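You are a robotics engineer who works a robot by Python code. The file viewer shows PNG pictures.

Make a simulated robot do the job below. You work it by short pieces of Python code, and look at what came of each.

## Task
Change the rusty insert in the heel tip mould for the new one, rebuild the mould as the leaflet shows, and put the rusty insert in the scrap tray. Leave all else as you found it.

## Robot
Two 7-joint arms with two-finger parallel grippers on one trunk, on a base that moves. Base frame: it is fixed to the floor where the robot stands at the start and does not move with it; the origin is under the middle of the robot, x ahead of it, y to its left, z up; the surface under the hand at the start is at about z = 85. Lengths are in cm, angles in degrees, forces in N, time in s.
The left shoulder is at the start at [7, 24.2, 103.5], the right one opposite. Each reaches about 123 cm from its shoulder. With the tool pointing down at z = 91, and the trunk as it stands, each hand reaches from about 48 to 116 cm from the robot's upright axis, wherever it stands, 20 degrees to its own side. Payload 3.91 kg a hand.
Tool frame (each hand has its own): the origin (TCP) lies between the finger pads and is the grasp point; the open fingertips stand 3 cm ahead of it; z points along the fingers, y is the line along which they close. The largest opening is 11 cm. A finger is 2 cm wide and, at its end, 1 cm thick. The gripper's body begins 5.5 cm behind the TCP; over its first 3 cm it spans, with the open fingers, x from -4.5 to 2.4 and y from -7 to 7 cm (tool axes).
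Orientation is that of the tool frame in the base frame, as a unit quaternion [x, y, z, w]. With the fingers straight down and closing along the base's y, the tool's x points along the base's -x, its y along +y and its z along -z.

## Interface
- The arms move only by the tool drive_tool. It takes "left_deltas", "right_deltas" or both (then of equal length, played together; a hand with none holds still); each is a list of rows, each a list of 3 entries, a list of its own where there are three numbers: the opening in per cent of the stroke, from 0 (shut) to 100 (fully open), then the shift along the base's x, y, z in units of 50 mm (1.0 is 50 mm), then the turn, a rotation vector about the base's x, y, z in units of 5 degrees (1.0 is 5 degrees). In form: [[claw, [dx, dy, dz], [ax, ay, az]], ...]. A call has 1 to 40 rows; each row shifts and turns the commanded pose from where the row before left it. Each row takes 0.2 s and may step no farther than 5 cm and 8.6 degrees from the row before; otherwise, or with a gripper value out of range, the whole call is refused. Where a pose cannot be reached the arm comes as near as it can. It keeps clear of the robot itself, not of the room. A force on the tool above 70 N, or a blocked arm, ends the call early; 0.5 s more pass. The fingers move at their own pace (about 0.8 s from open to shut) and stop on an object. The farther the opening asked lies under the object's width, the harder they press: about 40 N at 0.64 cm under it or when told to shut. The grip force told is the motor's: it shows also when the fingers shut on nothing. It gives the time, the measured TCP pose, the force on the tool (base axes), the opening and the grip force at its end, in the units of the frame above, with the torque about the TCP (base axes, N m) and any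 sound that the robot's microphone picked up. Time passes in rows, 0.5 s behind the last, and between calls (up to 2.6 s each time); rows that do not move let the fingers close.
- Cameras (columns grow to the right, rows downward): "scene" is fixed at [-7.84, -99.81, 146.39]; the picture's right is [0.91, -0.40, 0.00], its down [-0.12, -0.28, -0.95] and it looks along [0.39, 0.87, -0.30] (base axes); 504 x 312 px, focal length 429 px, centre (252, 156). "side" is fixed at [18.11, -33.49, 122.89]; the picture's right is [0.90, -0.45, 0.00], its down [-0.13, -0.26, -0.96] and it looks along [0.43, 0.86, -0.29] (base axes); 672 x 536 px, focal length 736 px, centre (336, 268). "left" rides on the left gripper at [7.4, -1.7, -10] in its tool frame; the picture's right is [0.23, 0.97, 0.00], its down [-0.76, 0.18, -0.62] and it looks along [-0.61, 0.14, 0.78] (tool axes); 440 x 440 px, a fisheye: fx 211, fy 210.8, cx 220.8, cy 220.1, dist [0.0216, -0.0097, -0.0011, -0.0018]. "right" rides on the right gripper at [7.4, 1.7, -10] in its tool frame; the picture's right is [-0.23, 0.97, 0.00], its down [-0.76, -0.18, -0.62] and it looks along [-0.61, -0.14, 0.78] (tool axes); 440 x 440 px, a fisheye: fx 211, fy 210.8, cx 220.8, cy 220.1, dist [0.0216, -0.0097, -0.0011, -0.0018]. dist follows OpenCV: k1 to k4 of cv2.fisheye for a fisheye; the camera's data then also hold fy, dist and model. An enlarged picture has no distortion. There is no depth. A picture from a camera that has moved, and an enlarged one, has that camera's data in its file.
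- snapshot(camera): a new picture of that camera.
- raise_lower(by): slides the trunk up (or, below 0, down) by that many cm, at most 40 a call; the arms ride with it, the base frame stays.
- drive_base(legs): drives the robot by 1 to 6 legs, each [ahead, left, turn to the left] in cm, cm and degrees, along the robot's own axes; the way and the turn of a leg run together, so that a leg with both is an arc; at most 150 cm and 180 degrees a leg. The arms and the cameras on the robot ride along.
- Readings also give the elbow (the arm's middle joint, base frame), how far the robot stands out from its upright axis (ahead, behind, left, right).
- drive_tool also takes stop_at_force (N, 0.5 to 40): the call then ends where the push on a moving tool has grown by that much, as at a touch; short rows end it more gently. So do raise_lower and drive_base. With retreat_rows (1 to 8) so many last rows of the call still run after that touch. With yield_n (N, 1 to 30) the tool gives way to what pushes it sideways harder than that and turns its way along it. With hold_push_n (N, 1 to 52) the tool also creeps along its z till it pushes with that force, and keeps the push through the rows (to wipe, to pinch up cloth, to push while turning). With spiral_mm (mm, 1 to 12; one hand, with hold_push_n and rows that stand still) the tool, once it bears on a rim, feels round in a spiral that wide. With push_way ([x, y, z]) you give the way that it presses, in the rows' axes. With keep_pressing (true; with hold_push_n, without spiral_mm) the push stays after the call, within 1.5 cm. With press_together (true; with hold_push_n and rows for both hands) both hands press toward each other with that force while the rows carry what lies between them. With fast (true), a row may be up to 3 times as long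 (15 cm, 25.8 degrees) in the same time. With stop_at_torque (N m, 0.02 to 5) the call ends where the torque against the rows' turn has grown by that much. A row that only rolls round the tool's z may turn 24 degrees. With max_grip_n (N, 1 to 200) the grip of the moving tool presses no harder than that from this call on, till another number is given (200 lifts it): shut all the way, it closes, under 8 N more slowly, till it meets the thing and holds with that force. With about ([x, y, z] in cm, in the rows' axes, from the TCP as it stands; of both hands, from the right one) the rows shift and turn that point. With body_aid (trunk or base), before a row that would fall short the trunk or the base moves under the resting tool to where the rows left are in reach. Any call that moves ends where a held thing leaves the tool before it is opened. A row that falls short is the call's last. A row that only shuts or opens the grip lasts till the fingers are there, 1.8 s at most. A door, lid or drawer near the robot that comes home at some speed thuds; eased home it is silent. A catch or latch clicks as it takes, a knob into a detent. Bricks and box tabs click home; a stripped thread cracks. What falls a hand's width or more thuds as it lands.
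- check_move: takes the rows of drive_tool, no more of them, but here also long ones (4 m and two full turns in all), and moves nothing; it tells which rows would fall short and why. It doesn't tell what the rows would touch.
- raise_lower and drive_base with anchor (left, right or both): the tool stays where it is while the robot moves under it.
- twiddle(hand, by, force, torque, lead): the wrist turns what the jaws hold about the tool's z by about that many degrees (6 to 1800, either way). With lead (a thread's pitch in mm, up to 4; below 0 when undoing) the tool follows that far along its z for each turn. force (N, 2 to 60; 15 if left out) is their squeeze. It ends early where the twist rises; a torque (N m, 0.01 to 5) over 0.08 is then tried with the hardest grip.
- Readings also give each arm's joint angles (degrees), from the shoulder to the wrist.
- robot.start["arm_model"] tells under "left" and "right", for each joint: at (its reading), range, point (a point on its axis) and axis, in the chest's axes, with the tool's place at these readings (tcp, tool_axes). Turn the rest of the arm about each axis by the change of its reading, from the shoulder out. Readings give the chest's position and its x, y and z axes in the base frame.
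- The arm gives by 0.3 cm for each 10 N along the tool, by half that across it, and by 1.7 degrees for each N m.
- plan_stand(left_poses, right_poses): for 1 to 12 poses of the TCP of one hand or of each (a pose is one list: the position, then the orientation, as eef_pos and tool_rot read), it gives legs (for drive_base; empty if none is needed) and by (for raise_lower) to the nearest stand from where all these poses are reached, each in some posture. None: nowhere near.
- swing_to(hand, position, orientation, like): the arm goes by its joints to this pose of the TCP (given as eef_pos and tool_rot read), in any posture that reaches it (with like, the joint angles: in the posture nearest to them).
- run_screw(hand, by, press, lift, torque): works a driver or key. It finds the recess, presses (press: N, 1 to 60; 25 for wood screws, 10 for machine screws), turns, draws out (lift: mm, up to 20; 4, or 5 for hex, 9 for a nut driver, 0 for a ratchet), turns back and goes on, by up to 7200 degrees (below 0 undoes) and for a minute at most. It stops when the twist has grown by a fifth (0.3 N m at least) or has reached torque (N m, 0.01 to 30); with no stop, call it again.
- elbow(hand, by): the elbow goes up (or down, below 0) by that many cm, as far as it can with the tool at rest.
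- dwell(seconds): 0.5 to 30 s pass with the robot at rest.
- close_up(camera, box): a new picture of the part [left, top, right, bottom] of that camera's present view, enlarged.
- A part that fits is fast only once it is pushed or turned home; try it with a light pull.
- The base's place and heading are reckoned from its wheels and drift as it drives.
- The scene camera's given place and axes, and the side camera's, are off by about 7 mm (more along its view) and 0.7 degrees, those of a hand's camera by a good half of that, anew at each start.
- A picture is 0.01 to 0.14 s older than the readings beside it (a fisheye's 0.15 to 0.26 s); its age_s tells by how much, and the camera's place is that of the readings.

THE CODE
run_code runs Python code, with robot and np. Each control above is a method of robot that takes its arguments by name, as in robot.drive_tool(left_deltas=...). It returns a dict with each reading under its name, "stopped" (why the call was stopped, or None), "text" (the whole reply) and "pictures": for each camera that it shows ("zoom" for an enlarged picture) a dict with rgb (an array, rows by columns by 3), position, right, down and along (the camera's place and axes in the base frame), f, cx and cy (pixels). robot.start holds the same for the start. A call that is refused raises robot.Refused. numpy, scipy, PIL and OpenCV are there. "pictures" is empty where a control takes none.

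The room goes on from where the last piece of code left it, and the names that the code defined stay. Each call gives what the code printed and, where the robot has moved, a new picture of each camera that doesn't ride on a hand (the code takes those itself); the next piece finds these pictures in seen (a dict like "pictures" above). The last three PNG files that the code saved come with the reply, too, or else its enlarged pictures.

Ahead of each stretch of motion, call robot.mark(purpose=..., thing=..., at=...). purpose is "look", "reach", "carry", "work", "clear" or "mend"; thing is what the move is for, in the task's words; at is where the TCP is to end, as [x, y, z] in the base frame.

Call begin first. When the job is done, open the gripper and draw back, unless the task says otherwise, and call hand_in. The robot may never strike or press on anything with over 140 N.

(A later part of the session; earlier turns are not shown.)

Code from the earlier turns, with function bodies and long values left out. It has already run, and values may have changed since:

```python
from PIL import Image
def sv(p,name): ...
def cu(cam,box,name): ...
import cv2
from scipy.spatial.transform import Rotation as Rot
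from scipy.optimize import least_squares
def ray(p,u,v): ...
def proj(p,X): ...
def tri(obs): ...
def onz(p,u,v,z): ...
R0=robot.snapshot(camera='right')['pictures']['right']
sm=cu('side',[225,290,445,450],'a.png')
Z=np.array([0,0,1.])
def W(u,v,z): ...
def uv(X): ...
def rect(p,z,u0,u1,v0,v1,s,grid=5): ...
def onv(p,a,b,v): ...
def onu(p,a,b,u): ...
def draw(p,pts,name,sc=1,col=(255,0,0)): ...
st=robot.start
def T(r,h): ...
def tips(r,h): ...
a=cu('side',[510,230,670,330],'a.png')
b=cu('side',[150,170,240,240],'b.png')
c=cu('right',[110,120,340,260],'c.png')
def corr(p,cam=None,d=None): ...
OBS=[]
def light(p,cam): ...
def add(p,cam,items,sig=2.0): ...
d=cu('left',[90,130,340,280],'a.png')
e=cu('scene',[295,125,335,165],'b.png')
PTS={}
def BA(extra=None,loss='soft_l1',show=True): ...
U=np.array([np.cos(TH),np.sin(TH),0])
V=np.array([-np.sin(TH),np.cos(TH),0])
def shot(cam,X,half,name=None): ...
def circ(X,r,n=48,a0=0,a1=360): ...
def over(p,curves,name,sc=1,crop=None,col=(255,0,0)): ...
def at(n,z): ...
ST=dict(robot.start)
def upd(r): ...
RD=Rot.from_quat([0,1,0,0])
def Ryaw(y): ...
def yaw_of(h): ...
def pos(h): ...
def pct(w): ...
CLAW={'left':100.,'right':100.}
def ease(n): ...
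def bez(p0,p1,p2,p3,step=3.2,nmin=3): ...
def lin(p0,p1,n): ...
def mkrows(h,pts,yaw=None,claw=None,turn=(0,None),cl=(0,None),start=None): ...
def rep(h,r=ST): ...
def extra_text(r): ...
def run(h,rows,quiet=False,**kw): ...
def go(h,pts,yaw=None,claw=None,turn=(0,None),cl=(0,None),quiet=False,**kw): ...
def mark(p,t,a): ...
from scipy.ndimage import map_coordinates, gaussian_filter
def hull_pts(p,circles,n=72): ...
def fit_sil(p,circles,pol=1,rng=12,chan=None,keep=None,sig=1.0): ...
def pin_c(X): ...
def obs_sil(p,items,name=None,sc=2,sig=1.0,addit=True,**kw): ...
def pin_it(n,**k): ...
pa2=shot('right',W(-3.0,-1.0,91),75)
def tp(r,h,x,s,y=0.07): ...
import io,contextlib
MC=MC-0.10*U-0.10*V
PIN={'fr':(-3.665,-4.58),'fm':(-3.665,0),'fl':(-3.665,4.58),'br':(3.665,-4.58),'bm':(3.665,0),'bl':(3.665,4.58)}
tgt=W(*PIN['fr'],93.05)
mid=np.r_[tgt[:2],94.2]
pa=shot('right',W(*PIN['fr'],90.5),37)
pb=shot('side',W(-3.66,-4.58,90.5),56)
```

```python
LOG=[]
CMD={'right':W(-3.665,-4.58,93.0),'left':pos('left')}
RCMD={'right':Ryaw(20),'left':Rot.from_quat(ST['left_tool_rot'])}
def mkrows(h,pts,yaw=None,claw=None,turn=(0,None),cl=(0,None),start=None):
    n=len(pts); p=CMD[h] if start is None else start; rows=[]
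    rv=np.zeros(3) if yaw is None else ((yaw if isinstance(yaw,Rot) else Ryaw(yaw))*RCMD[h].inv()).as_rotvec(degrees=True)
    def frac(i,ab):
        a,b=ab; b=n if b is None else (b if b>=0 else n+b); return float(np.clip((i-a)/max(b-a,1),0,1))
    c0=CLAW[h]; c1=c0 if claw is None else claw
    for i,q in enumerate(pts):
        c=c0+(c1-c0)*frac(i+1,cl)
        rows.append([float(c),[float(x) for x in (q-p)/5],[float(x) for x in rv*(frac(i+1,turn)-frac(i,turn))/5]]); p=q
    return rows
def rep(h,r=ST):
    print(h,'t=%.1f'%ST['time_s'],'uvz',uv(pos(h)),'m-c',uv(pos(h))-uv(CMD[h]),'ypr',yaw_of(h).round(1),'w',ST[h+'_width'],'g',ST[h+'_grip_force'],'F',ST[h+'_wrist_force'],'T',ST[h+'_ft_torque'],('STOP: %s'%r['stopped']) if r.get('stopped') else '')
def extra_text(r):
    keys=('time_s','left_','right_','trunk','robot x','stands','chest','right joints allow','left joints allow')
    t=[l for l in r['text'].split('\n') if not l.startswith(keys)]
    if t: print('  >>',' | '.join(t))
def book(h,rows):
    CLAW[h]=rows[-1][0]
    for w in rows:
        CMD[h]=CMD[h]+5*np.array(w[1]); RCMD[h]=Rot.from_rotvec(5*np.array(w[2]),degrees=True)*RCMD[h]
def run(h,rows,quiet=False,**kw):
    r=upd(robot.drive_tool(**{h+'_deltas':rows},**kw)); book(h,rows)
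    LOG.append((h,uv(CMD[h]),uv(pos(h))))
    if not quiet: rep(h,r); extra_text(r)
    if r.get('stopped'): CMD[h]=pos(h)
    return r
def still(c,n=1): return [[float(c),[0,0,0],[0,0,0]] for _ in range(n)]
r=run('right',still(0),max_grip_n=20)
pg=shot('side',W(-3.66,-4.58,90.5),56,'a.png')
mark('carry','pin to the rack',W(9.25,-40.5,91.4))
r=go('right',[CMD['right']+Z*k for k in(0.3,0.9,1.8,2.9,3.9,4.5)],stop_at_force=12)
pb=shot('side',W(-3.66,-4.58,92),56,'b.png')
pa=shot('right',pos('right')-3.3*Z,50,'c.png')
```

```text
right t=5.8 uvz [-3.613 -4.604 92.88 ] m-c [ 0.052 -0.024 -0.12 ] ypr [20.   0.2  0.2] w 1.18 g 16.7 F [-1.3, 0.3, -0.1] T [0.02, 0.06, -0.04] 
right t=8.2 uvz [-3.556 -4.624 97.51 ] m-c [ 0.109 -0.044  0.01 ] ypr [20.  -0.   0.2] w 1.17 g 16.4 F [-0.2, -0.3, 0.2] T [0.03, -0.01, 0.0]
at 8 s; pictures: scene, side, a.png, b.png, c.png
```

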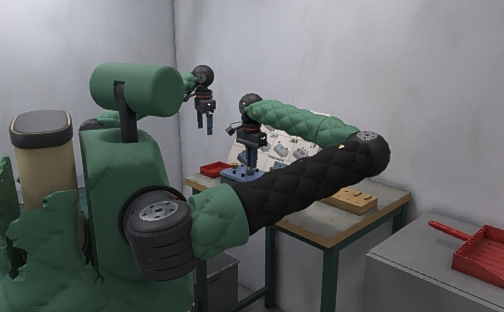

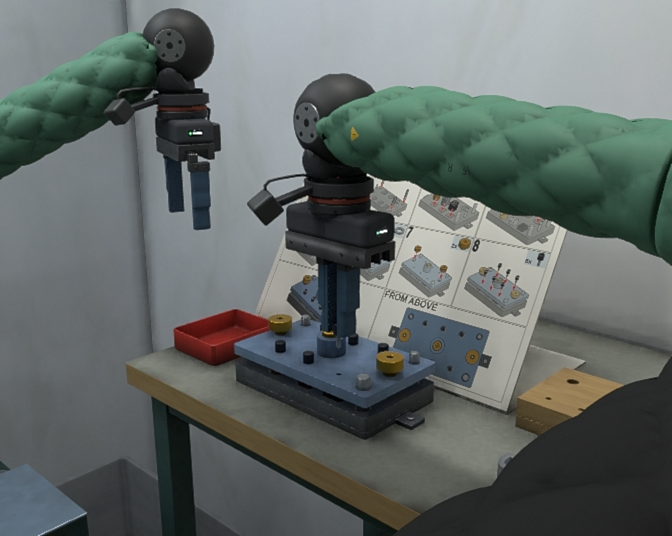

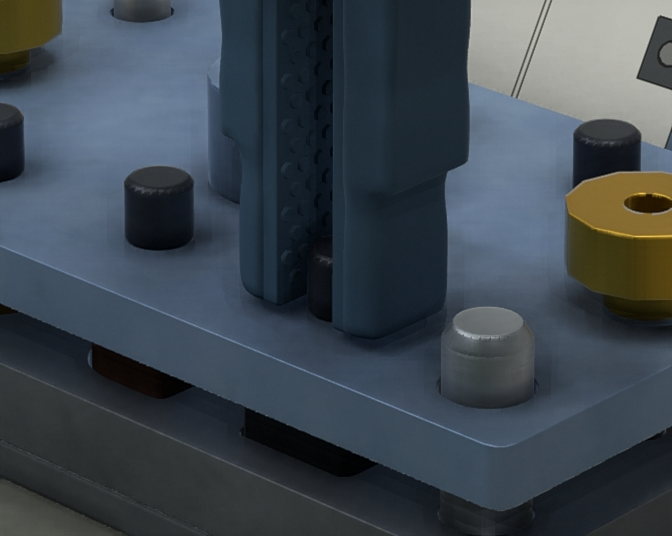

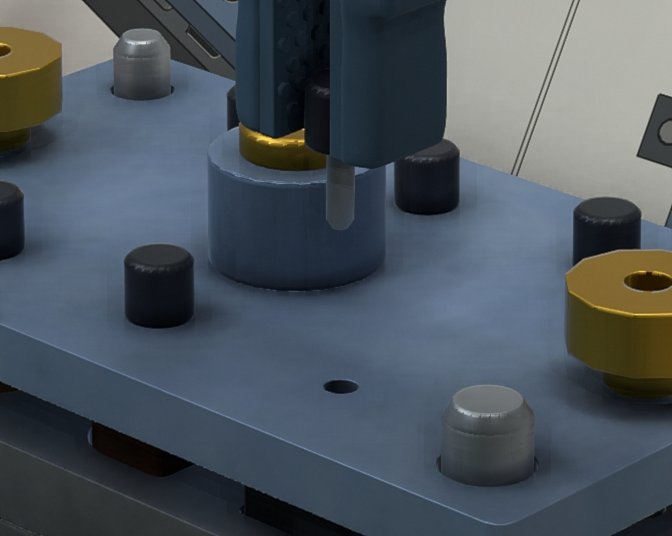

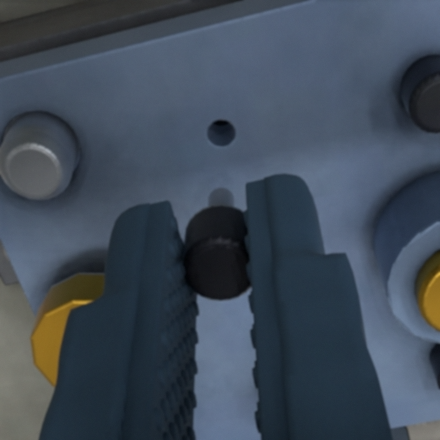

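```python
def blob(p,X,r,rng=25,**k): # dark round hole
    sh,off,rms,fr,Q=fit_sil(p,[(X,r)],rng=rng,**k); q=proj(p,X)+sh; return q,off,rms,fr
for pp in (pa,pb):
    q,off,rms,fr=blob(pp,W(*PIN['fr'],89.81),0.32,rng=10); print(q,off,rms,fr,uv(onz(pp,*q,89.81)))
P_lift=pa
tgt=PTS['h1']*[1,1,0]+94.2*Z
mark('carry','pin to the rack',tgt-2.8*Z)
p0=CMD['right']
go('right',bez(p0,p0+(tgt-p0)*[.3,.3,0]+0.7*Z,tgt+3.5*Z-1.5*U,tgt))
pa=shot('right',pos('right')-3.3*Z-1.5*V,70,'a.png')
pb=shot('side',PTS['h1']+1*Z-2*V,56,'b.png')
```

```text
[220.857 132.743] -0.863496314420612 0.1880006172800789 1.0 [-3.637 -4.566 89.81 ]
[340.429 386.42 ] -0.8563036264645068 0.2286625967840831 1.0 [-3.735 -4.667 89.81 ]
right t=10.5 uvz [  9.417 -22.457  94.33 ] m-c [ 0.2   -0.054  0.13 ] ypr [20.1 -0.1 -0. ] w 1.17 g 16.8 F [0.7, -0.1, -1.1] T [0.0, -0.03, 0.01]
at 10 s; pictures: scene, side, a.png, b.png
```

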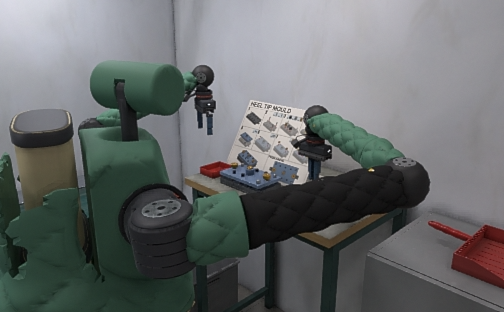

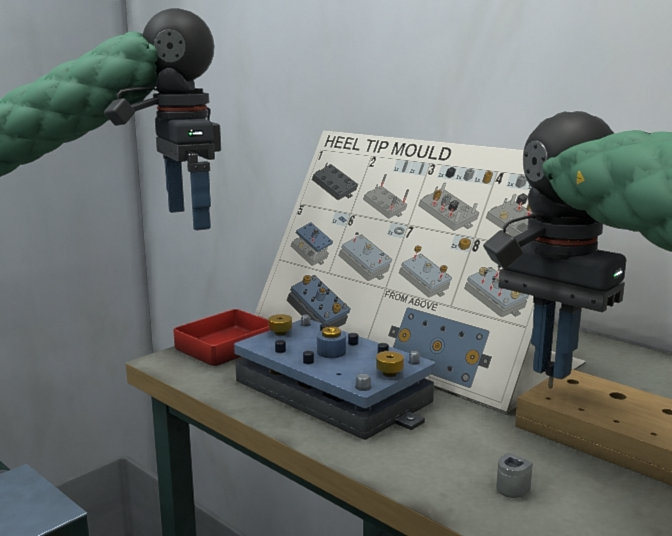

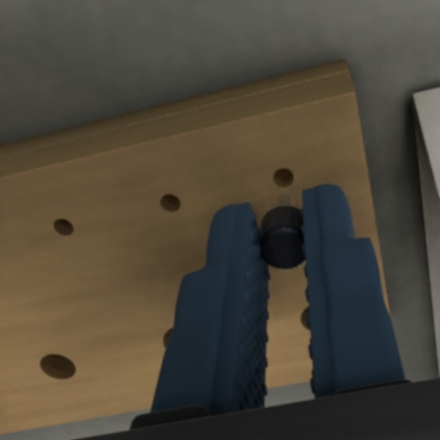

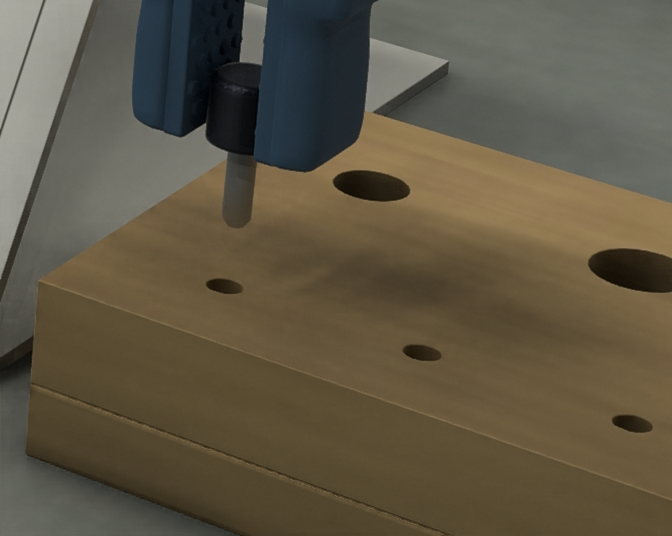

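```python
def holes(p,names,z,r=0.31,rng=14,sig=0.6,addit=True):
    out={}
    for n in names:
        X=PTS[n]; q,off,rms,fr=blob(p,X,r if n[0]!='H' else (0.82 if n=='H2' else 0.65),rng=rng)
        out[n]=q; print(n,q,'off %.2f rms %.2f ok %.2f'%(off,rms,fr),uv(onz(p,*q,z)))
    if addit: add(p,p['cam'],[(n,*q) for n,q in out.items()],sig)
    return out
ha=holes(pa,['h1','h2','h3'],88.25); hb=holes(pb,['h1','h2','h3'],88.25)
for n in ha: X,e=tri([(pa,*ha[n]),(pb,*hb[n])]); print(n,uv(X),e)
pz=shot('right',pos('right')-3.3*Z,37)
Xp=pos('right')+(-3.17+1.13)*Z
def keepx(p,X,lim=0.6):
    t=proj(p,X+0.1*V)-proj(p,X); t/=np.linalg.norm(t); return lambda Q,N: np.abs(N@t)<lim
o1=obs_sil(pz,[('pin',Xp,pin_c(Xp),dict(keep=keepx(pz,Xp)))],'a.png',addit=False,rng=15)
o2=obs_sil(pb,[('shank',Xp-2*Z,[(Xp-1.3*Z,.26),(Xp-2.55*Z,.26),(Xp-2.72*Z,.15)],dict(keep=lambda Q,N:N[:,1]>-0.5,chan=[1,0,-1]))],'b.png',addit=False,rng=15)
X,e=tri([(pz,*o1[0][1:]),(pb,*(np.array(o2[0][1:])+proj(pb,Xp)-proj(pb,Xp-2*Z)))]); print('pin top',uv(X),e,uv(X)-uv(pos('right')))
```

```text
h1 [282.977 177.279] off -0.37 rms 0.11 ok 1.00 [  9.247 -22.514  88.25 ]
h2 [169.937 202.647] off -0.43 rms 0.13 ok 1.00 [  9.247 -26.114  88.25 ]
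h3 [ 63.126 226.73 ] off -0.43 rms 0.11 ok 1.00 [  9.251 -29.711  88.25 ]
h1 [224.162 285.87 ] off -0.49 rms 0.27 ok 1.00 [  9.228 -22.381  88.25 ]
h2 [421.607 352.393] off -0.41 rms 0.24 ok 1.00 [  9.239 -25.987  88.25 ]
h3 [632.007 423.224] off -0.43 rms 0.32 ok 1.00 [  9.253 -29.591  88.25 ]
h1 [  9.183 -22.462  88.308] [0.06, 0.06]
h2 [  9.184 -26.054  88.315] [0.05, 0.05]
h3 [  9.194 -29.643  88.313] [0.04, 0.04]
pin shift [-5.766 -4.546] off 0.90 rms 0.27 ok 1.00 on z: [  9.338 -22.511  92.29 ]
shank shift [-4.398 10.435] off -0.90 rms 0.32 ok 0.90 on z: [  8.986 -22.6    90.29 ]
pin top [  9.374 -22.479  92.141] [0.07, 0.07] [-0.043 -0.022 -2.189]
at 10 s; pictures: a.png, b.png
```

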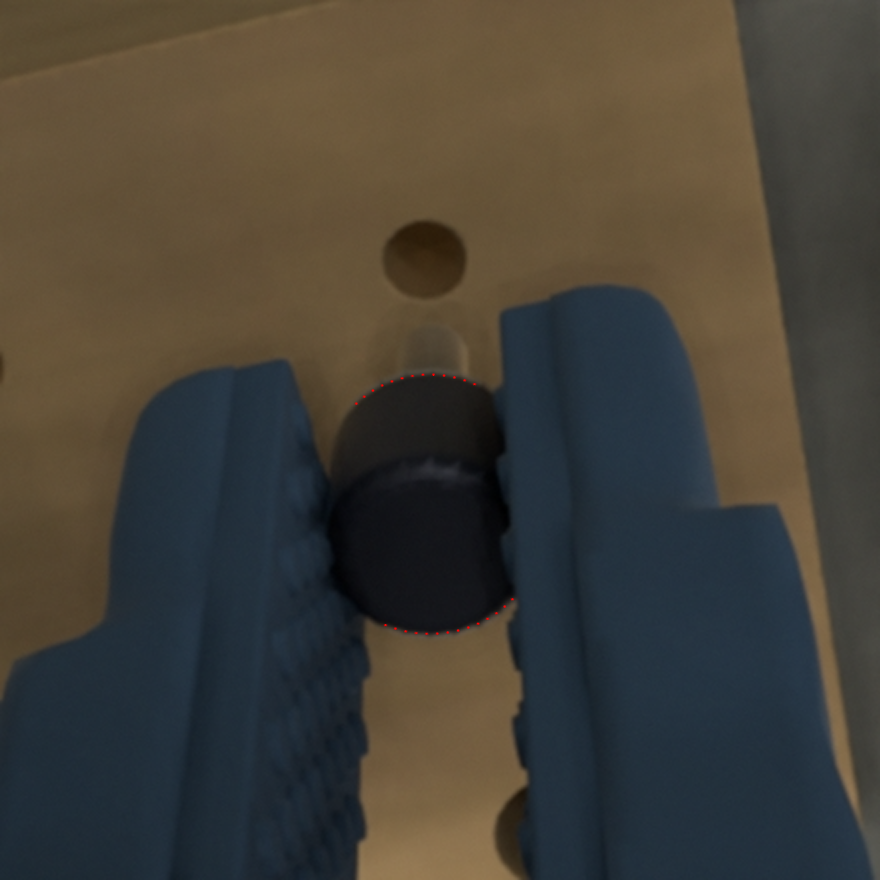

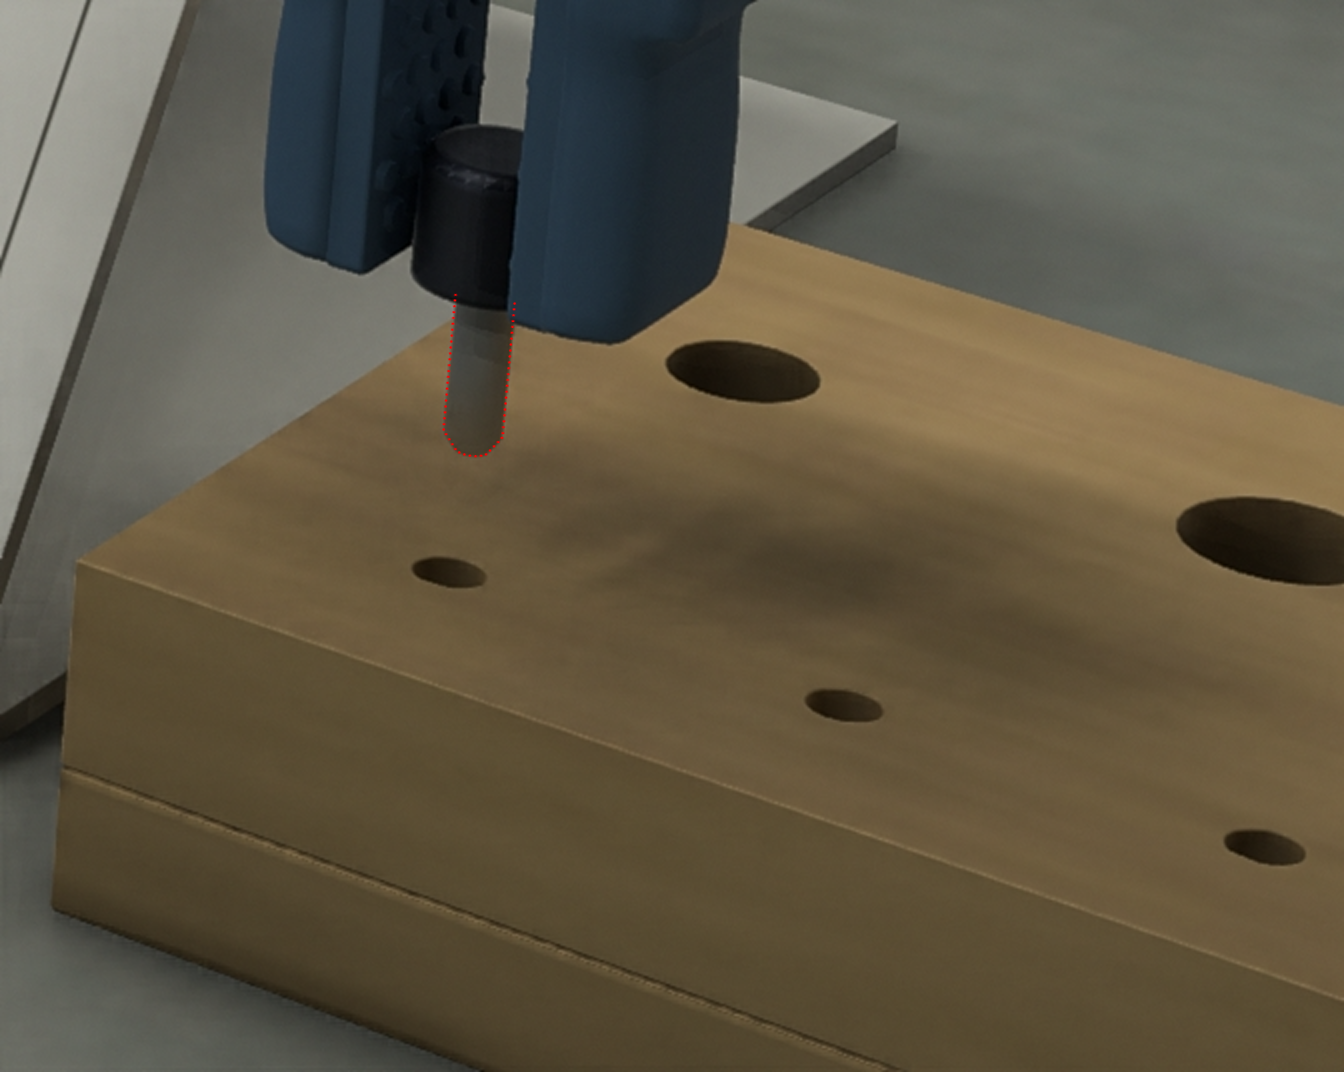

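```python
def edge_pts(p,circles,keep=None,chan=None,pol=1,rng=12):
    sh,off,rms,fr,Q=fit_sil(p,circles,keep=keep,chan=chan,pol=pol,rng=rng); return sh,off,rms,fr,Q
Xp=W(9.34,-22.5,92.3)
o3=obs_sil(pb,[('head',Xp,pin_c(Xp),dict(keep=lambda Q,N:N[:,0]<0.15))],'b.png',addit=False,rng=8)
for L in (2.85,2.9,2.95):
    o2=obs_sil(pb,[('shank',Xp,[(Xp-1.4*Z,.25),(Xp-(L-.17)*Z,.25),(Xp-L*Z,.15)],dict(keep=lambda Q,N:N[:,1]>-0.5,chan=[1,0,-1]))],None,addit=False,rng=8)
X,e=tri([(pz,*o1[0][1:]),(pb,*o3[0][1:])]); print('pin top',uv(X),e,uv(X)-uv(pos('right')))
hz=holes(pz,['h1'],88.25,addit=False); X2,e=tri([(pz,*hz['h1']),(pb,*hb['h1'])]); print(uv(X2),e, uv(X)-uv(X2))
over(pz,[X-k*Z for k in np.arange(0,4.1,.25)]+[circ(X-2.8*Z,.25,24),circ(np.r_[X[:2],X2[2]],.31,24)],'a.png',2)
```

```text
head shift [-1.685  6.588] off 1.88 rms 0.66 ok 0.74 on z: [  9.069 -22.61   92.3  ]
shank shift [-3.917  1.264] off -0.30 rms 0.33 ok 0.89 on z: [  9.246 -22.476  92.3  ]
shank shift [-3.685 -1.39 ] off -0.29 rms 0.31 ok 0.85 on z: [  9.351 -22.426  92.3  ]
shank shift [-3.444 -4.026] off -0.30 rms 0.33 ok 0.84 on z: [  9.455 -22.377  92.3  ]
pin top [  9.376 -22.498  92.178] [0.04, 0.04] [-0.041 -0.041 -2.152]
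h1 [211.981 129.687] off -0.28 rms 0.21 ok 1.00 [  9.255 -22.506  88.25 ]
[  9.195 -22.455  88.301] [0.06, 0.06] [ 0.182 -0.042  3.877]
at 10 s; pictures: b.png, a.png
```

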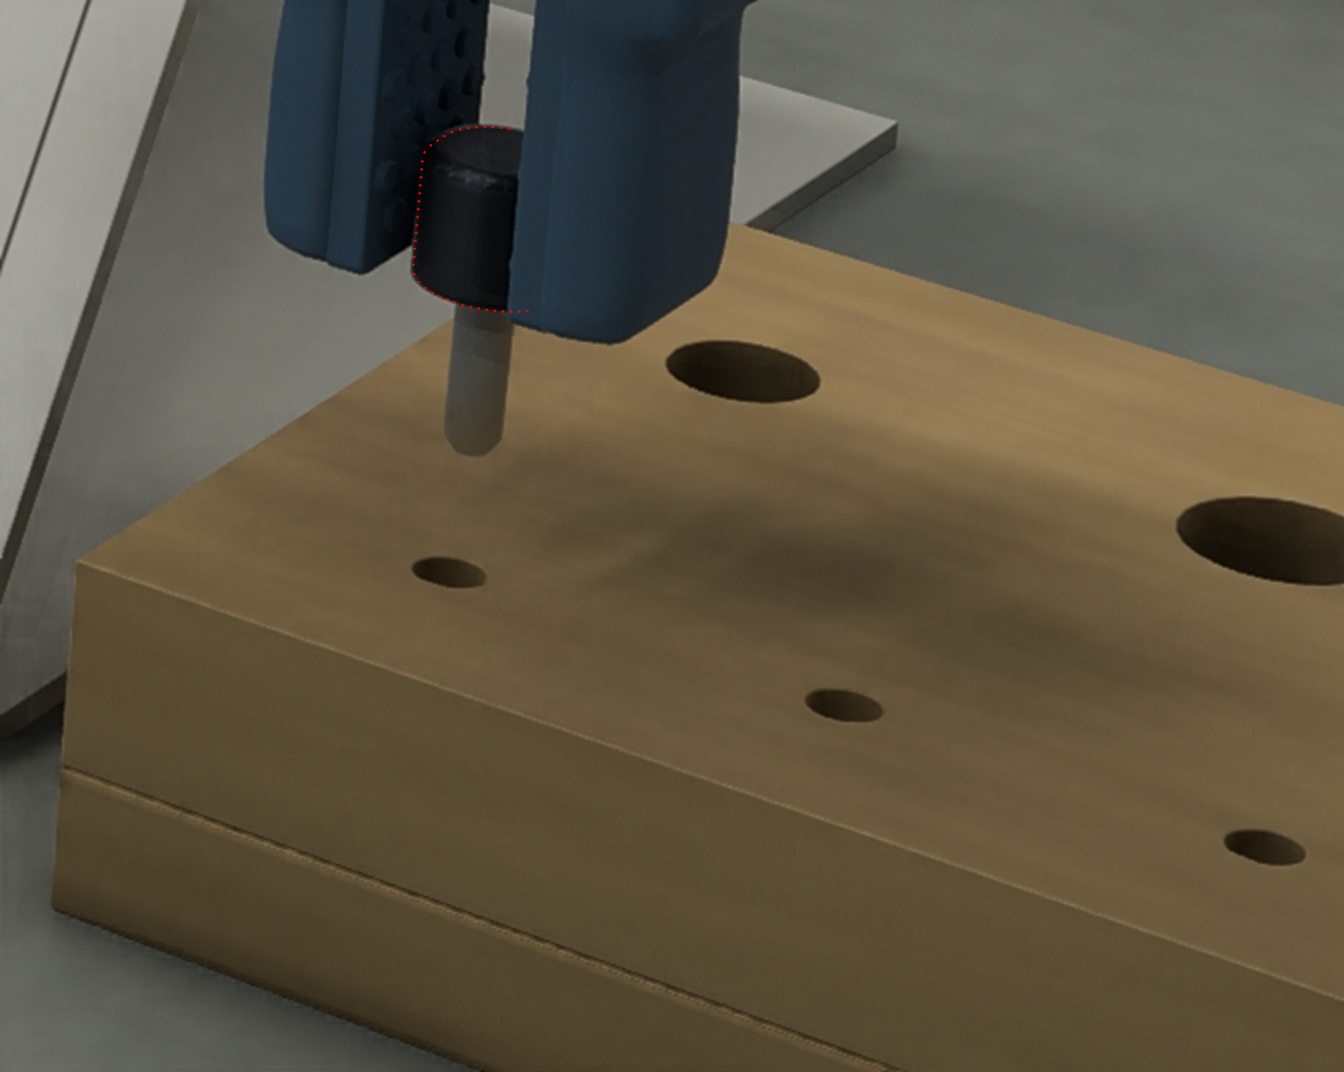

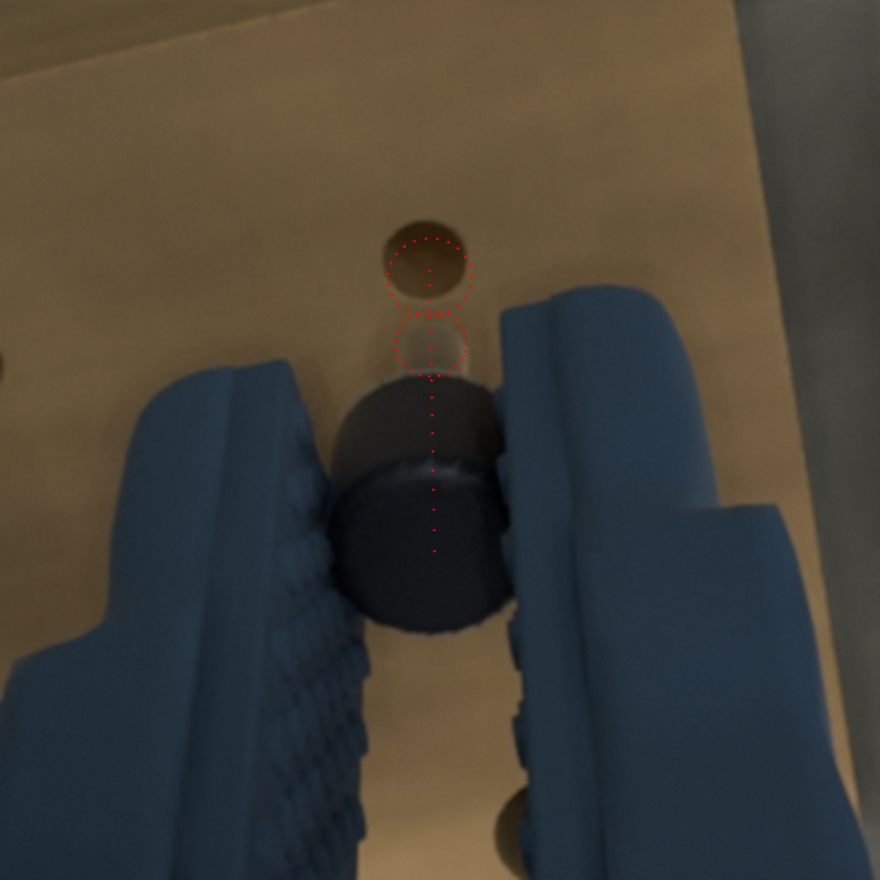

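```python
p0=CMD['right']; c=p0-0.18*U+0.03*V
r=go('right',[c-0.4*Z,c-1.0*Z,c-1.6*Z,c-2.2*Z,c-2.72*Z],stop_at_force=6)
pb=shot('side',PTS['h1']+1*Z-2*V,56,'b.png')
pz=shot('right',pos('right')-3.3*Z,50,'a.png')
```

```text
right t=12.0 uvz [  9.213 -22.404  91.75 ] m-c [ 0.176 -0.03   0.27 ] ypr [20.   0.  -0.1] w 1.18 g 19.8 F [0.0, -2.6, 0.7] T [-0.08, -0.02, -0.03]
at 12 s; pictures: scene, side, b.png, a.png
```

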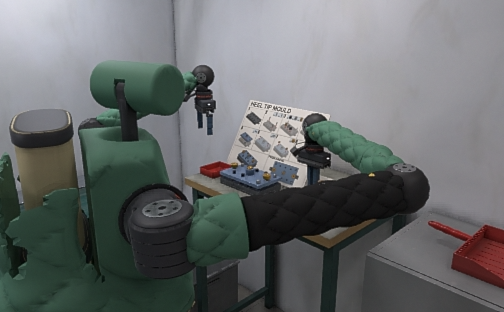

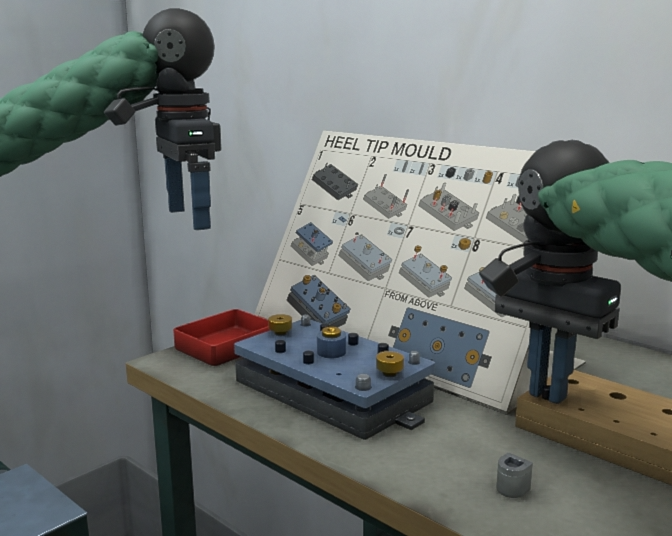

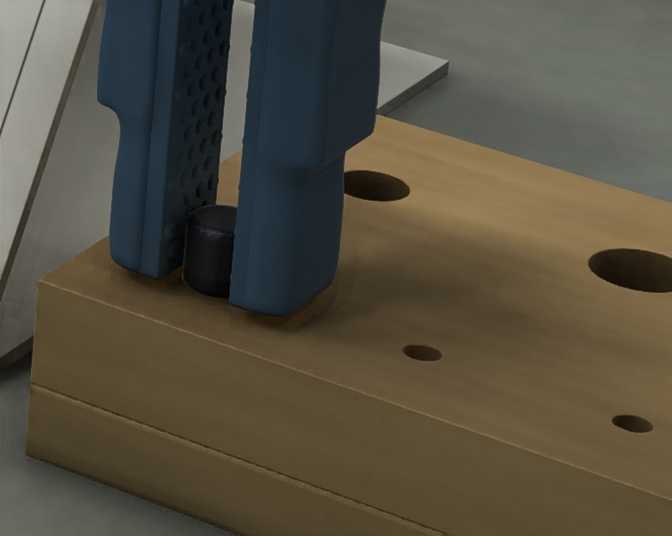

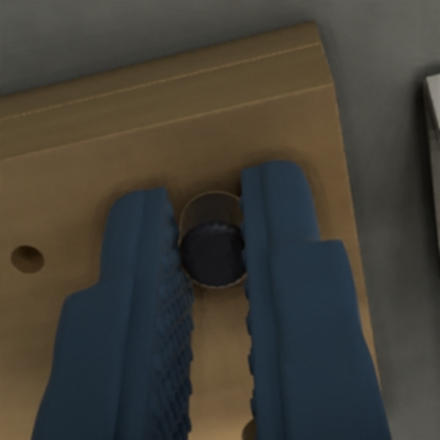

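```python
RK={f'h{i+1}':np.array([9.2+0.004*i,-22.45-3.595*i]) for i in range(6)}
for n,q in RK.items(): PTS[n]=W(*q,88.28)
OFF_R=-0.17*U+0.0*V   # command offset at the rack
def arc(p0,p3,top,up0=1.0,dn=1.0,step=3.4):
    a=p0+up0*Z; b=p3+dn*Z
    h0=(top-a[2])*4/3; h1=(top-b[2])*4/3
    pts=bez(a,a+max(h0,0.3)*Z,b+max(h1,0.3)*Z,b,step)
    return ([p0+0.35*up0*Z,a] if up0>0 else [])+pts+([p3+0.35*dn*Z,p3] if dn>0 else [])
def release(h,w,thing,**k):
    mark('clear',thing,CMD[h]); return run(h,still(pct(w)),quiet=True,**k)
def pin_offset(Xh,depth_hole,r=0.31,name=None,h='right',dpin=2.15):
    pz=shot(h,pos(h)-3.6*Z,37); P=pos(h); Xp=P-dpin*Z
    sh,off,rms,fr,Q=fit_sil(pz,pin_c(Xp),keep=keepx(pz,Xp),rng=16); A=onz(pz,*(proj(pz,Xp)+sh),Xp[2])
    Xh=np.r_[Xh[:2],P[2]-depth_hole]
    sh2,off2,rms2,fr2,Q2=fit_sil(pz,[(Xh,r)],rng=26); B=onz(pz,*(proj(pz,Xh)+sh2),Xh[2])
    print('  pin in hand',(uv(A)-uv(P))[:2],'rms %.2f ok %.2f off %.1f'%(rms,fr,off),'| hole',uv(B),'rms %.2f ok %.2f off %.1f'%(rms2,fr2,off2),'| pin-hole',(uv(A)-uv(B))[:2])
    if name:
        im=pz['rgb'].astype('uint8').copy()
        for q in np.vstack([Q,Q2]): cv2.circle(im,(int(q[0]*16),int(q[1]*16)),8,(255,0,0),-1,cv2.LINE_AA,4)
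        Image.fromarray(im).save(name)
    d=(A-B)*[1,1,0]; good=max(rms,rms2)<0.8 and min(fr,fr2)>0.7 and np.linalg.norm(d)<0.45
    return d,good
def fetch_pin(n):
    tgt=W(*PIN[n],93.0)-0.03*U
    mark('reach','pin of the mould',tgt)
    go('right',arc(CMD['right'],tgt,97.6,up0=1.6,dn=2.2),yaw=20)
    run('right',still(0),max_grip_n=20)
    assert 1.0<ST['right_width']<1.35
def to_rack(hn):
    tgt=W(*RK[hn],94.2)+OFF_R
    mark('carry','pin to the rack',tgt-2.75*Z)
    go('right',arc(CMD['right'],tgt,98.6,up0=2.6,dn=0))
    dep=0.5*(CMD['right'][2]-88.13)+0.5*(pos('right')[2]-88.33)
    return pin_offset(PTS[hn],dep,name='a.png')
def lower_pin(d,dz=2.78,F=6):
    c=CMD['right']-d
    return go('right',[c-k*dz*Z for k in(.15,.37,.59,.81,1)],stop_at_force=F)
release('right',2.6,'pin in the rack')
fetch_pin('fm')
d,good=to_rack('h2'); print(good)
pb=shot('side',PTS['h1']+1*Z-2*V,56,'b.png')
```

```text
right t=15.9 uvz [-3.599 -0.15  92.87 ] m-c [ 0.096 -0.15  -0.13 ] ypr [20.1 -0.3  0.3] w 2.59 g 0.1 F [-0.7, -0.3, 0.2] T [-0.02, -0.04, 0.06] 
right t=17.4 uvz [-3.558  0.08  92.98 ] m-c [ 0.137  0.08  -0.02 ] ypr [20.1 -0.2  0.3] w 1.18 g 16.7 F [0.0, 5.0, 0.2] T [0.15, -0.02, 0.02] 
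right t=20.6 uvz [  9.017 -25.983  94.25 ] m-c [-0.017  0.062  0.05 ] ypr [20.1 -0.1 -0. ] w 1.17 g 19.3 F [0.2, 0.2, 1.1] T [-0.02, 0.02, 0.0] 
  pin in hand [ 0.272 -0.079] rms 0.34 ok 1.00 off 1.8 | hole [  9.218 -26.05   88.255] rms 0.22 ok 1.00 off -0.0 | pin-hole [ 0.07  -0.012]
True
at 21 s; pictures: scene, side, a.png, b.png
```

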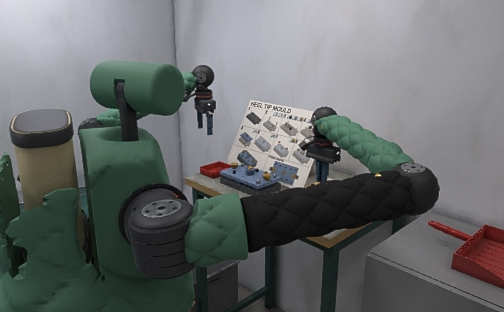

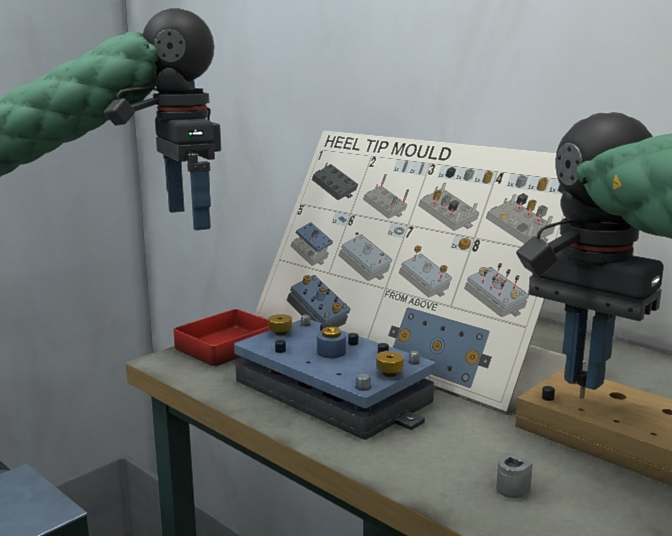

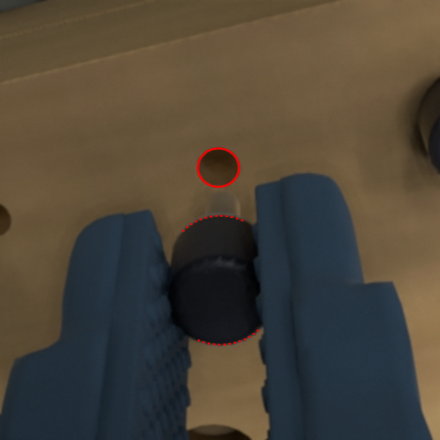

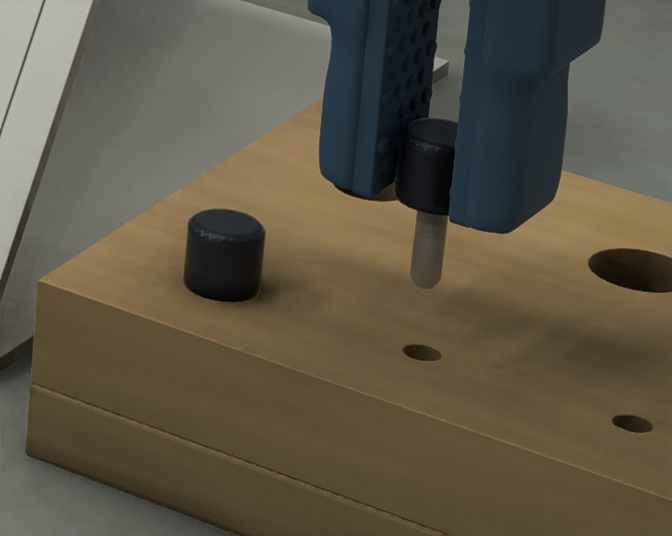

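```python
for i in range(3):
    r=robot.snapshot(camera='right'); print(r.get('time_s'),r.get('right_eef_pos'),r.get('right_tool_rot'),r['pictures']['right']['position'],r['pictures']['right']['along'])
print(ST['right_eef_pos'],ST['right_tool_rot'])
print(pin_offset(PTS['h2'],6.0,name='a.png'))
pb2=shot('side',PTS['h1']+1*Z-2*V,56,'b.png')
print(np.abs(pb2['rgb'].astype(float)-pb['rgb']).mean())
```

```text
None None None [ 62.67  14.84 104.36] [ 0.621  0.077 -0.78 ]
None None None [ 62.67  14.84 104.36] [ 0.621  0.077 -0.78 ]
None None None [ 62.67  14.84 104.36] [ 0.621  0.077 -0.78 ]
[70.02, 15.69, 94.25] [-0.175, 0.985, 0.0, 0.001]
  pin in hand [ 0.271 -0.079] rms 0.34 ok 1.00 off 1.8 | hole [  9.221 -26.051  88.25 ] rms 0.23 ok 1.00 off -0.0 | pin-hole [ 0.068 -0.012]
(array([0.067, 0.012, 0.   ]), np.True_)
0.8369277126273394
at 21 s; pictures: a.png, b.png
```

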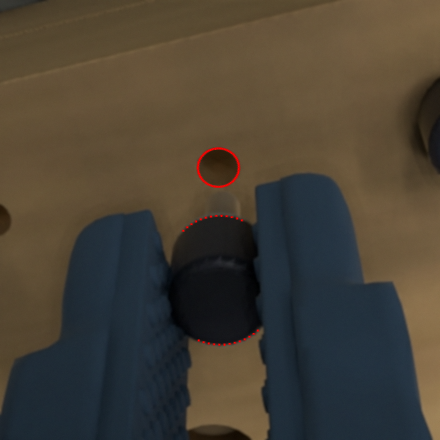

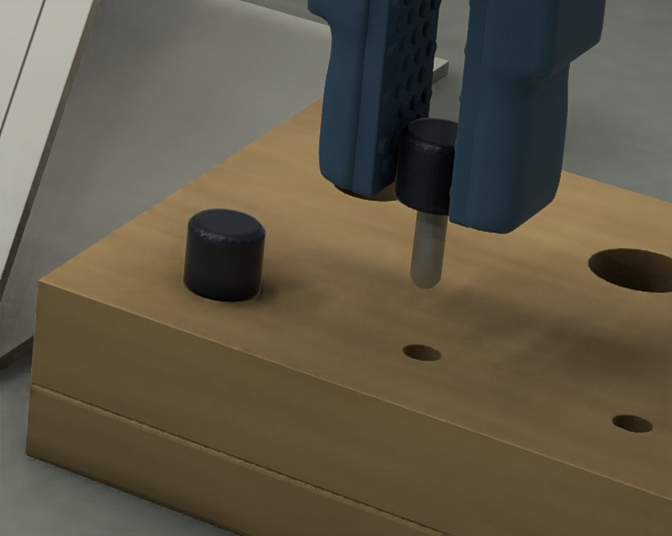

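```python
def camM(h):
    s=1 if h=='right' else -1
    M=np.array([[-0.227*s,0.974,0.0],[-0.7612,-0.1775*s,-0.6238],[-0.6074,-0.142*s,0.7816]]).T
    uu,_,vt=np.linalg.svd(M); return uu@vt, np.array([7.4,1.7*s,-10])
def tcp_of(p):
    n=p['nom']; M,t=camM(p['cam']); Rn=np.stack([n['right'],n['down'],n['along']],1); uu,_,vt=np.linalg.svd(Rn); Rn=uu@vt
    R=Rn@M.T; return n['position']-R@t, Rot.from_matrix(R)
def tcpc(h):
    p=corr(robot.snapshot(camera=h)['pictures'][h],h); return tcp_of(p)
for nm,p_ in (('start',corr(R0,'right')),('hover',pa2),('lift',P_lift),('rack1',pa),('rack1 in',pz)):
    t,R=tcp_of(p_); print(nm,uv(t),(R*RD.inv()).as_euler('ZYX',degrees=True))
t,R=tcpc('right'); print('now',uv(t),(R*RD.inv()).as_euler('ZYX',degrees=True))
for l in LOG: print(l)
def rep(h,r=ST):
    t,R=tcpc(h)
    print(h,'t=%.1f'%ST['time_s'],'cmd',uv(CMD[h]),'m-c',(uv(pos(h))-uv(CMD[h])).round(2),'cam-c',(uv(t)-uv(CMD[h])).round(2),'ypr',(R*RD.inv()).as_euler('ZYX',degrees=True).round(1),'w',ST[h+'_width'],'g',ST[h+'_grip_force'],'F',ST[h+'_wrist_force'],'T',ST[h+'_ft_torque'],('STOP: %s'%r['stopped']) if r.get('stopped') else '')
r=lower_pin(d)
pb=shot('side',PTS['h1']+1*Z-2*V,56,'b.png')
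```

```text
start [  1.133 -28.375 106.905] [ 0.02   0.062 -0.1  ]
hover [-3.607 -4.632 95.061] [19.935  0.079 -0.027]
lift [-3.446 -4.573 97.54 ] [19.997  0.11   0.181]
rack1 [  9.487 -22.439  94.202] [20.062 -0.101  0.019]
rack1 in [  9.206 -22.356  91.544] [19.996  0.153 -0.128]
now [  9.254 -25.945  94.382] [20.126 -0.178  0.036]
('right', array([-3.665, -4.58 , 93.   ]), array([-3.613, -4.604, 92.88 ]))
('right', array([-3.665, -4.58 , 97.5  ]), array([-3.556, -4.624, 97.51 ]))
('right', array([  9.217, -22.403,  94.2  ]), array([  9.417, -22.457,  94.33 ]))
('right', array([  9.037, -22.373,  91.48 ]), array([  9.213, -22.404,  91.75 ]))
('right', array([  9.037, -22.373,  91.48 ]), array([  9.164, -22.333,  91.57 ]))
('right', array([-3.695, -0.   , 93.   ]), array([-3.599, -0.15 , 92.87 ]))
('right', array([-3.695, -0.   , 93.   ]), array([-3.558,  0.08 , 92.98 ]))
('right', array([  9.034, -26.045,  94.2  ]), array([  9.017, -25.983,  94.25 ]))
right t=22.2 cmd [  8.964 -26.033  91.42 ] m-c [ 0.24 -0.08  0.03] cam-c [0.28 0.01 0.01] ypr [20.2 -0.4  0.2] w 1.17 g 19.6 F [3.0, 1.3, 2.9] T [0.01, -0.03, 0.01]
at 22 s; pictures: scene, side, b.png
```

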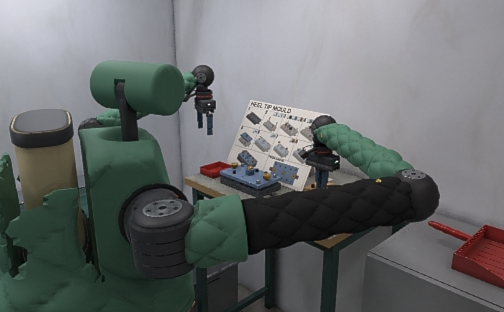

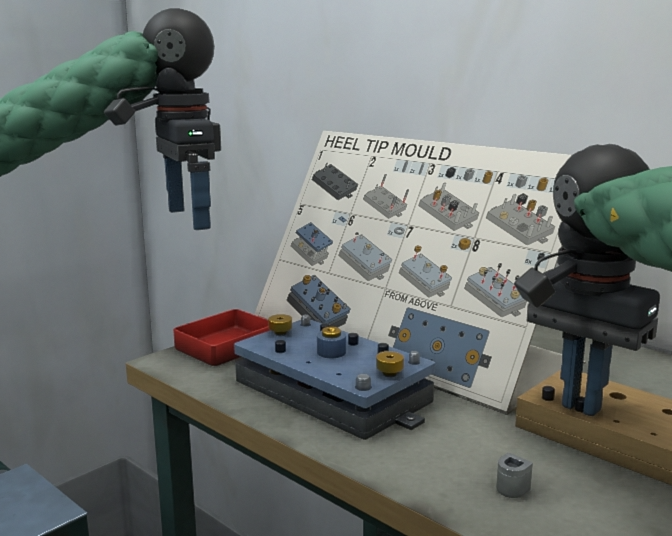

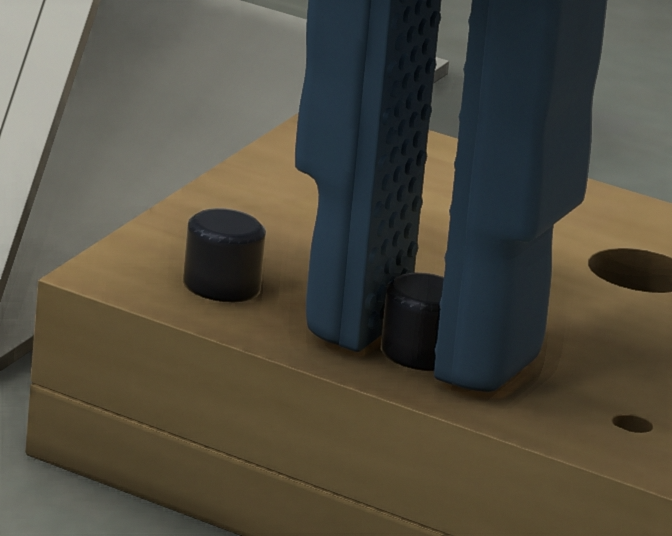

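```python
cu('side',[480,160,580,250],'c.png')
DP={}
def pin_offset(Xh,r=0.31,name=None,h='right'):
    pz=shot(h,pos(h)-3.6*Z,37); P,_=tcp_of(pz); Xp=P-DP[h]*Z-0.1*U
    sh,off,rms,fr,Q=fit_sil(pz,pin_c(Xp),keep=keepx(pz,Xp),rng=18); A=onz(pz,*(proj(pz,Xp)+sh),Xp[2])
    sh2,off2,rms2,fr2,Q2=fit_sil(pz,[(Xh,r)],rng=20); B=onz(pz,*(proj(pz,Xh)+sh2),Xh[2])
    print('  pin in hand',(uv(A)-uv(P))[:2],'rms %.2f ok %.2f off %.1f'%(rms,fr,off),'| hole',uv(B),'rms %.2f ok %.2f off %.1f'%(rms2,fr2,off2),'| pin-hole',(uv(A)-uv(B))[:2])
    if name:
        im=pz['rgb'].astype('uint8').copy()
        for q in np.vstack([Q,Q2]): cv2.circle(im,(int(q[0]*16),int(q[1]*16)),8,(255,0,0),-1,cv2.LINE_AA,4)
        Image.fromarray(im).save(name)
    d=(A-B)*[1,1,0]; good=max(rms,rms2)<0.8 and min(fr,fr2)>0.7 and np.linalg.norm(d)<0.45
    return d,good
for n,q in RK.items(): PTS[n]=W(*q,88.30)
def fetch_pin(n):
    tgt=W(*PIN[n],93.0)-0.03*U+0.08*V
    mark('reach','pin of the mould',tgt)
    go('right',arc(CMD['right'],tgt,97.6,up0=1.6,dn=2.2),yaw=20)
    run('right',still(0),max_grip_n=20)
    assert 1.0<ST['right_width']<1.35
    DP['right']=tcpc('right')[0][2]-90.97
def to_rack(hn):
    tgt=W(*RK[hn],94.2)+OFF_R
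    mark('carry','pin to the rack',tgt-2.75*Z)
    go('right',arc(CMD['right'],tgt,98.6,up0=2.6,dn=0))
    return pin_offset(PTS[hn],name='a.png')
def lower_pin(d,ztop,F=6,extra=0.0):
    dz=tcpc('right')[0][2]-DP['right']-1.15-ztop+extra
    c=CMD['right']-d
    return go('right',[c-k*dz*Z for k in(.15,.37,.59,.81,1)],stop_at_force=F)
release('right',2.6,'pin in the rack')
fetch_pin('fl')
d,good=to_rack('h3'); print(good,DP)
if good: r=lower_pin(d-0.04*U,88.33)
pb=shot('side',PTS['h2']+1*Z,56,'b.png')
```

```text
right t=26.9 cmd [-3.695  4.66  93.   ] m-c [ 0.04 -0.05 -0.01] cam-c [ 0.15 -0.01 -0.09] ypr [20.1  0.1  0.3] w 2.56 g 0.0 F [0.2, 0.4, 0.5] T [0.02, 0.03, -0.02] 
right t=29.1 cmd [-3.695  4.66  93.   ] m-c [ 0.06 -0.02 -0.04] cam-c [ 0.31  0.13 -0.18] ypr [20.2 -0.   0.4] w 1.17 g 16.4 F [-0.2, 0.0, 3.0] T [0.0, 0.01, -0.02] 
right t=33.2 cmd [  9.038 -29.64   94.2  ] m-c [ 0.02  0.02 -0.08] cam-c [0.14 0.08 0.04] ypr [20.  -0.2  0.1] w 1.17 g 19.4 F [0.7, -0.4, -0.6] T [-0.01, 0.0, -0.01] 
  pin in hand [-0.124 -0.061] rms 0.33 ok 1.00 off 0.5 | hole [  9.187 -29.696  88.3  ] rms 0.27 ok 1.00 off -0.0 | pin-hole [-0.131  0.07 ]
True {'right': np.float64(1.849173576829088)}
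right t=35.2 cmd [  9.209 -29.71   91.288] m-c [-0.02  0.17  0.2 ] cam-c [0.2  0.18 0.18] ypr [20.1 -0.1  0.1] w 1.17 g 18.9 F [-0.1, -1.8, 0.0] T [0.02, -0.02, 0.01] STOP: stopped in row 5 (right hand): the force on the tool changed by as much as was asked; the commanded pose now lies on the row's line, as far along as the tool got
  >> stopped in row 5 (right hand): the force on the tool changed by as much as was asked; the commanded pose now lies on the row's line, as far along as the tool got
at 35 s; pictures: scene, side, c.png, a.png, b.png
```

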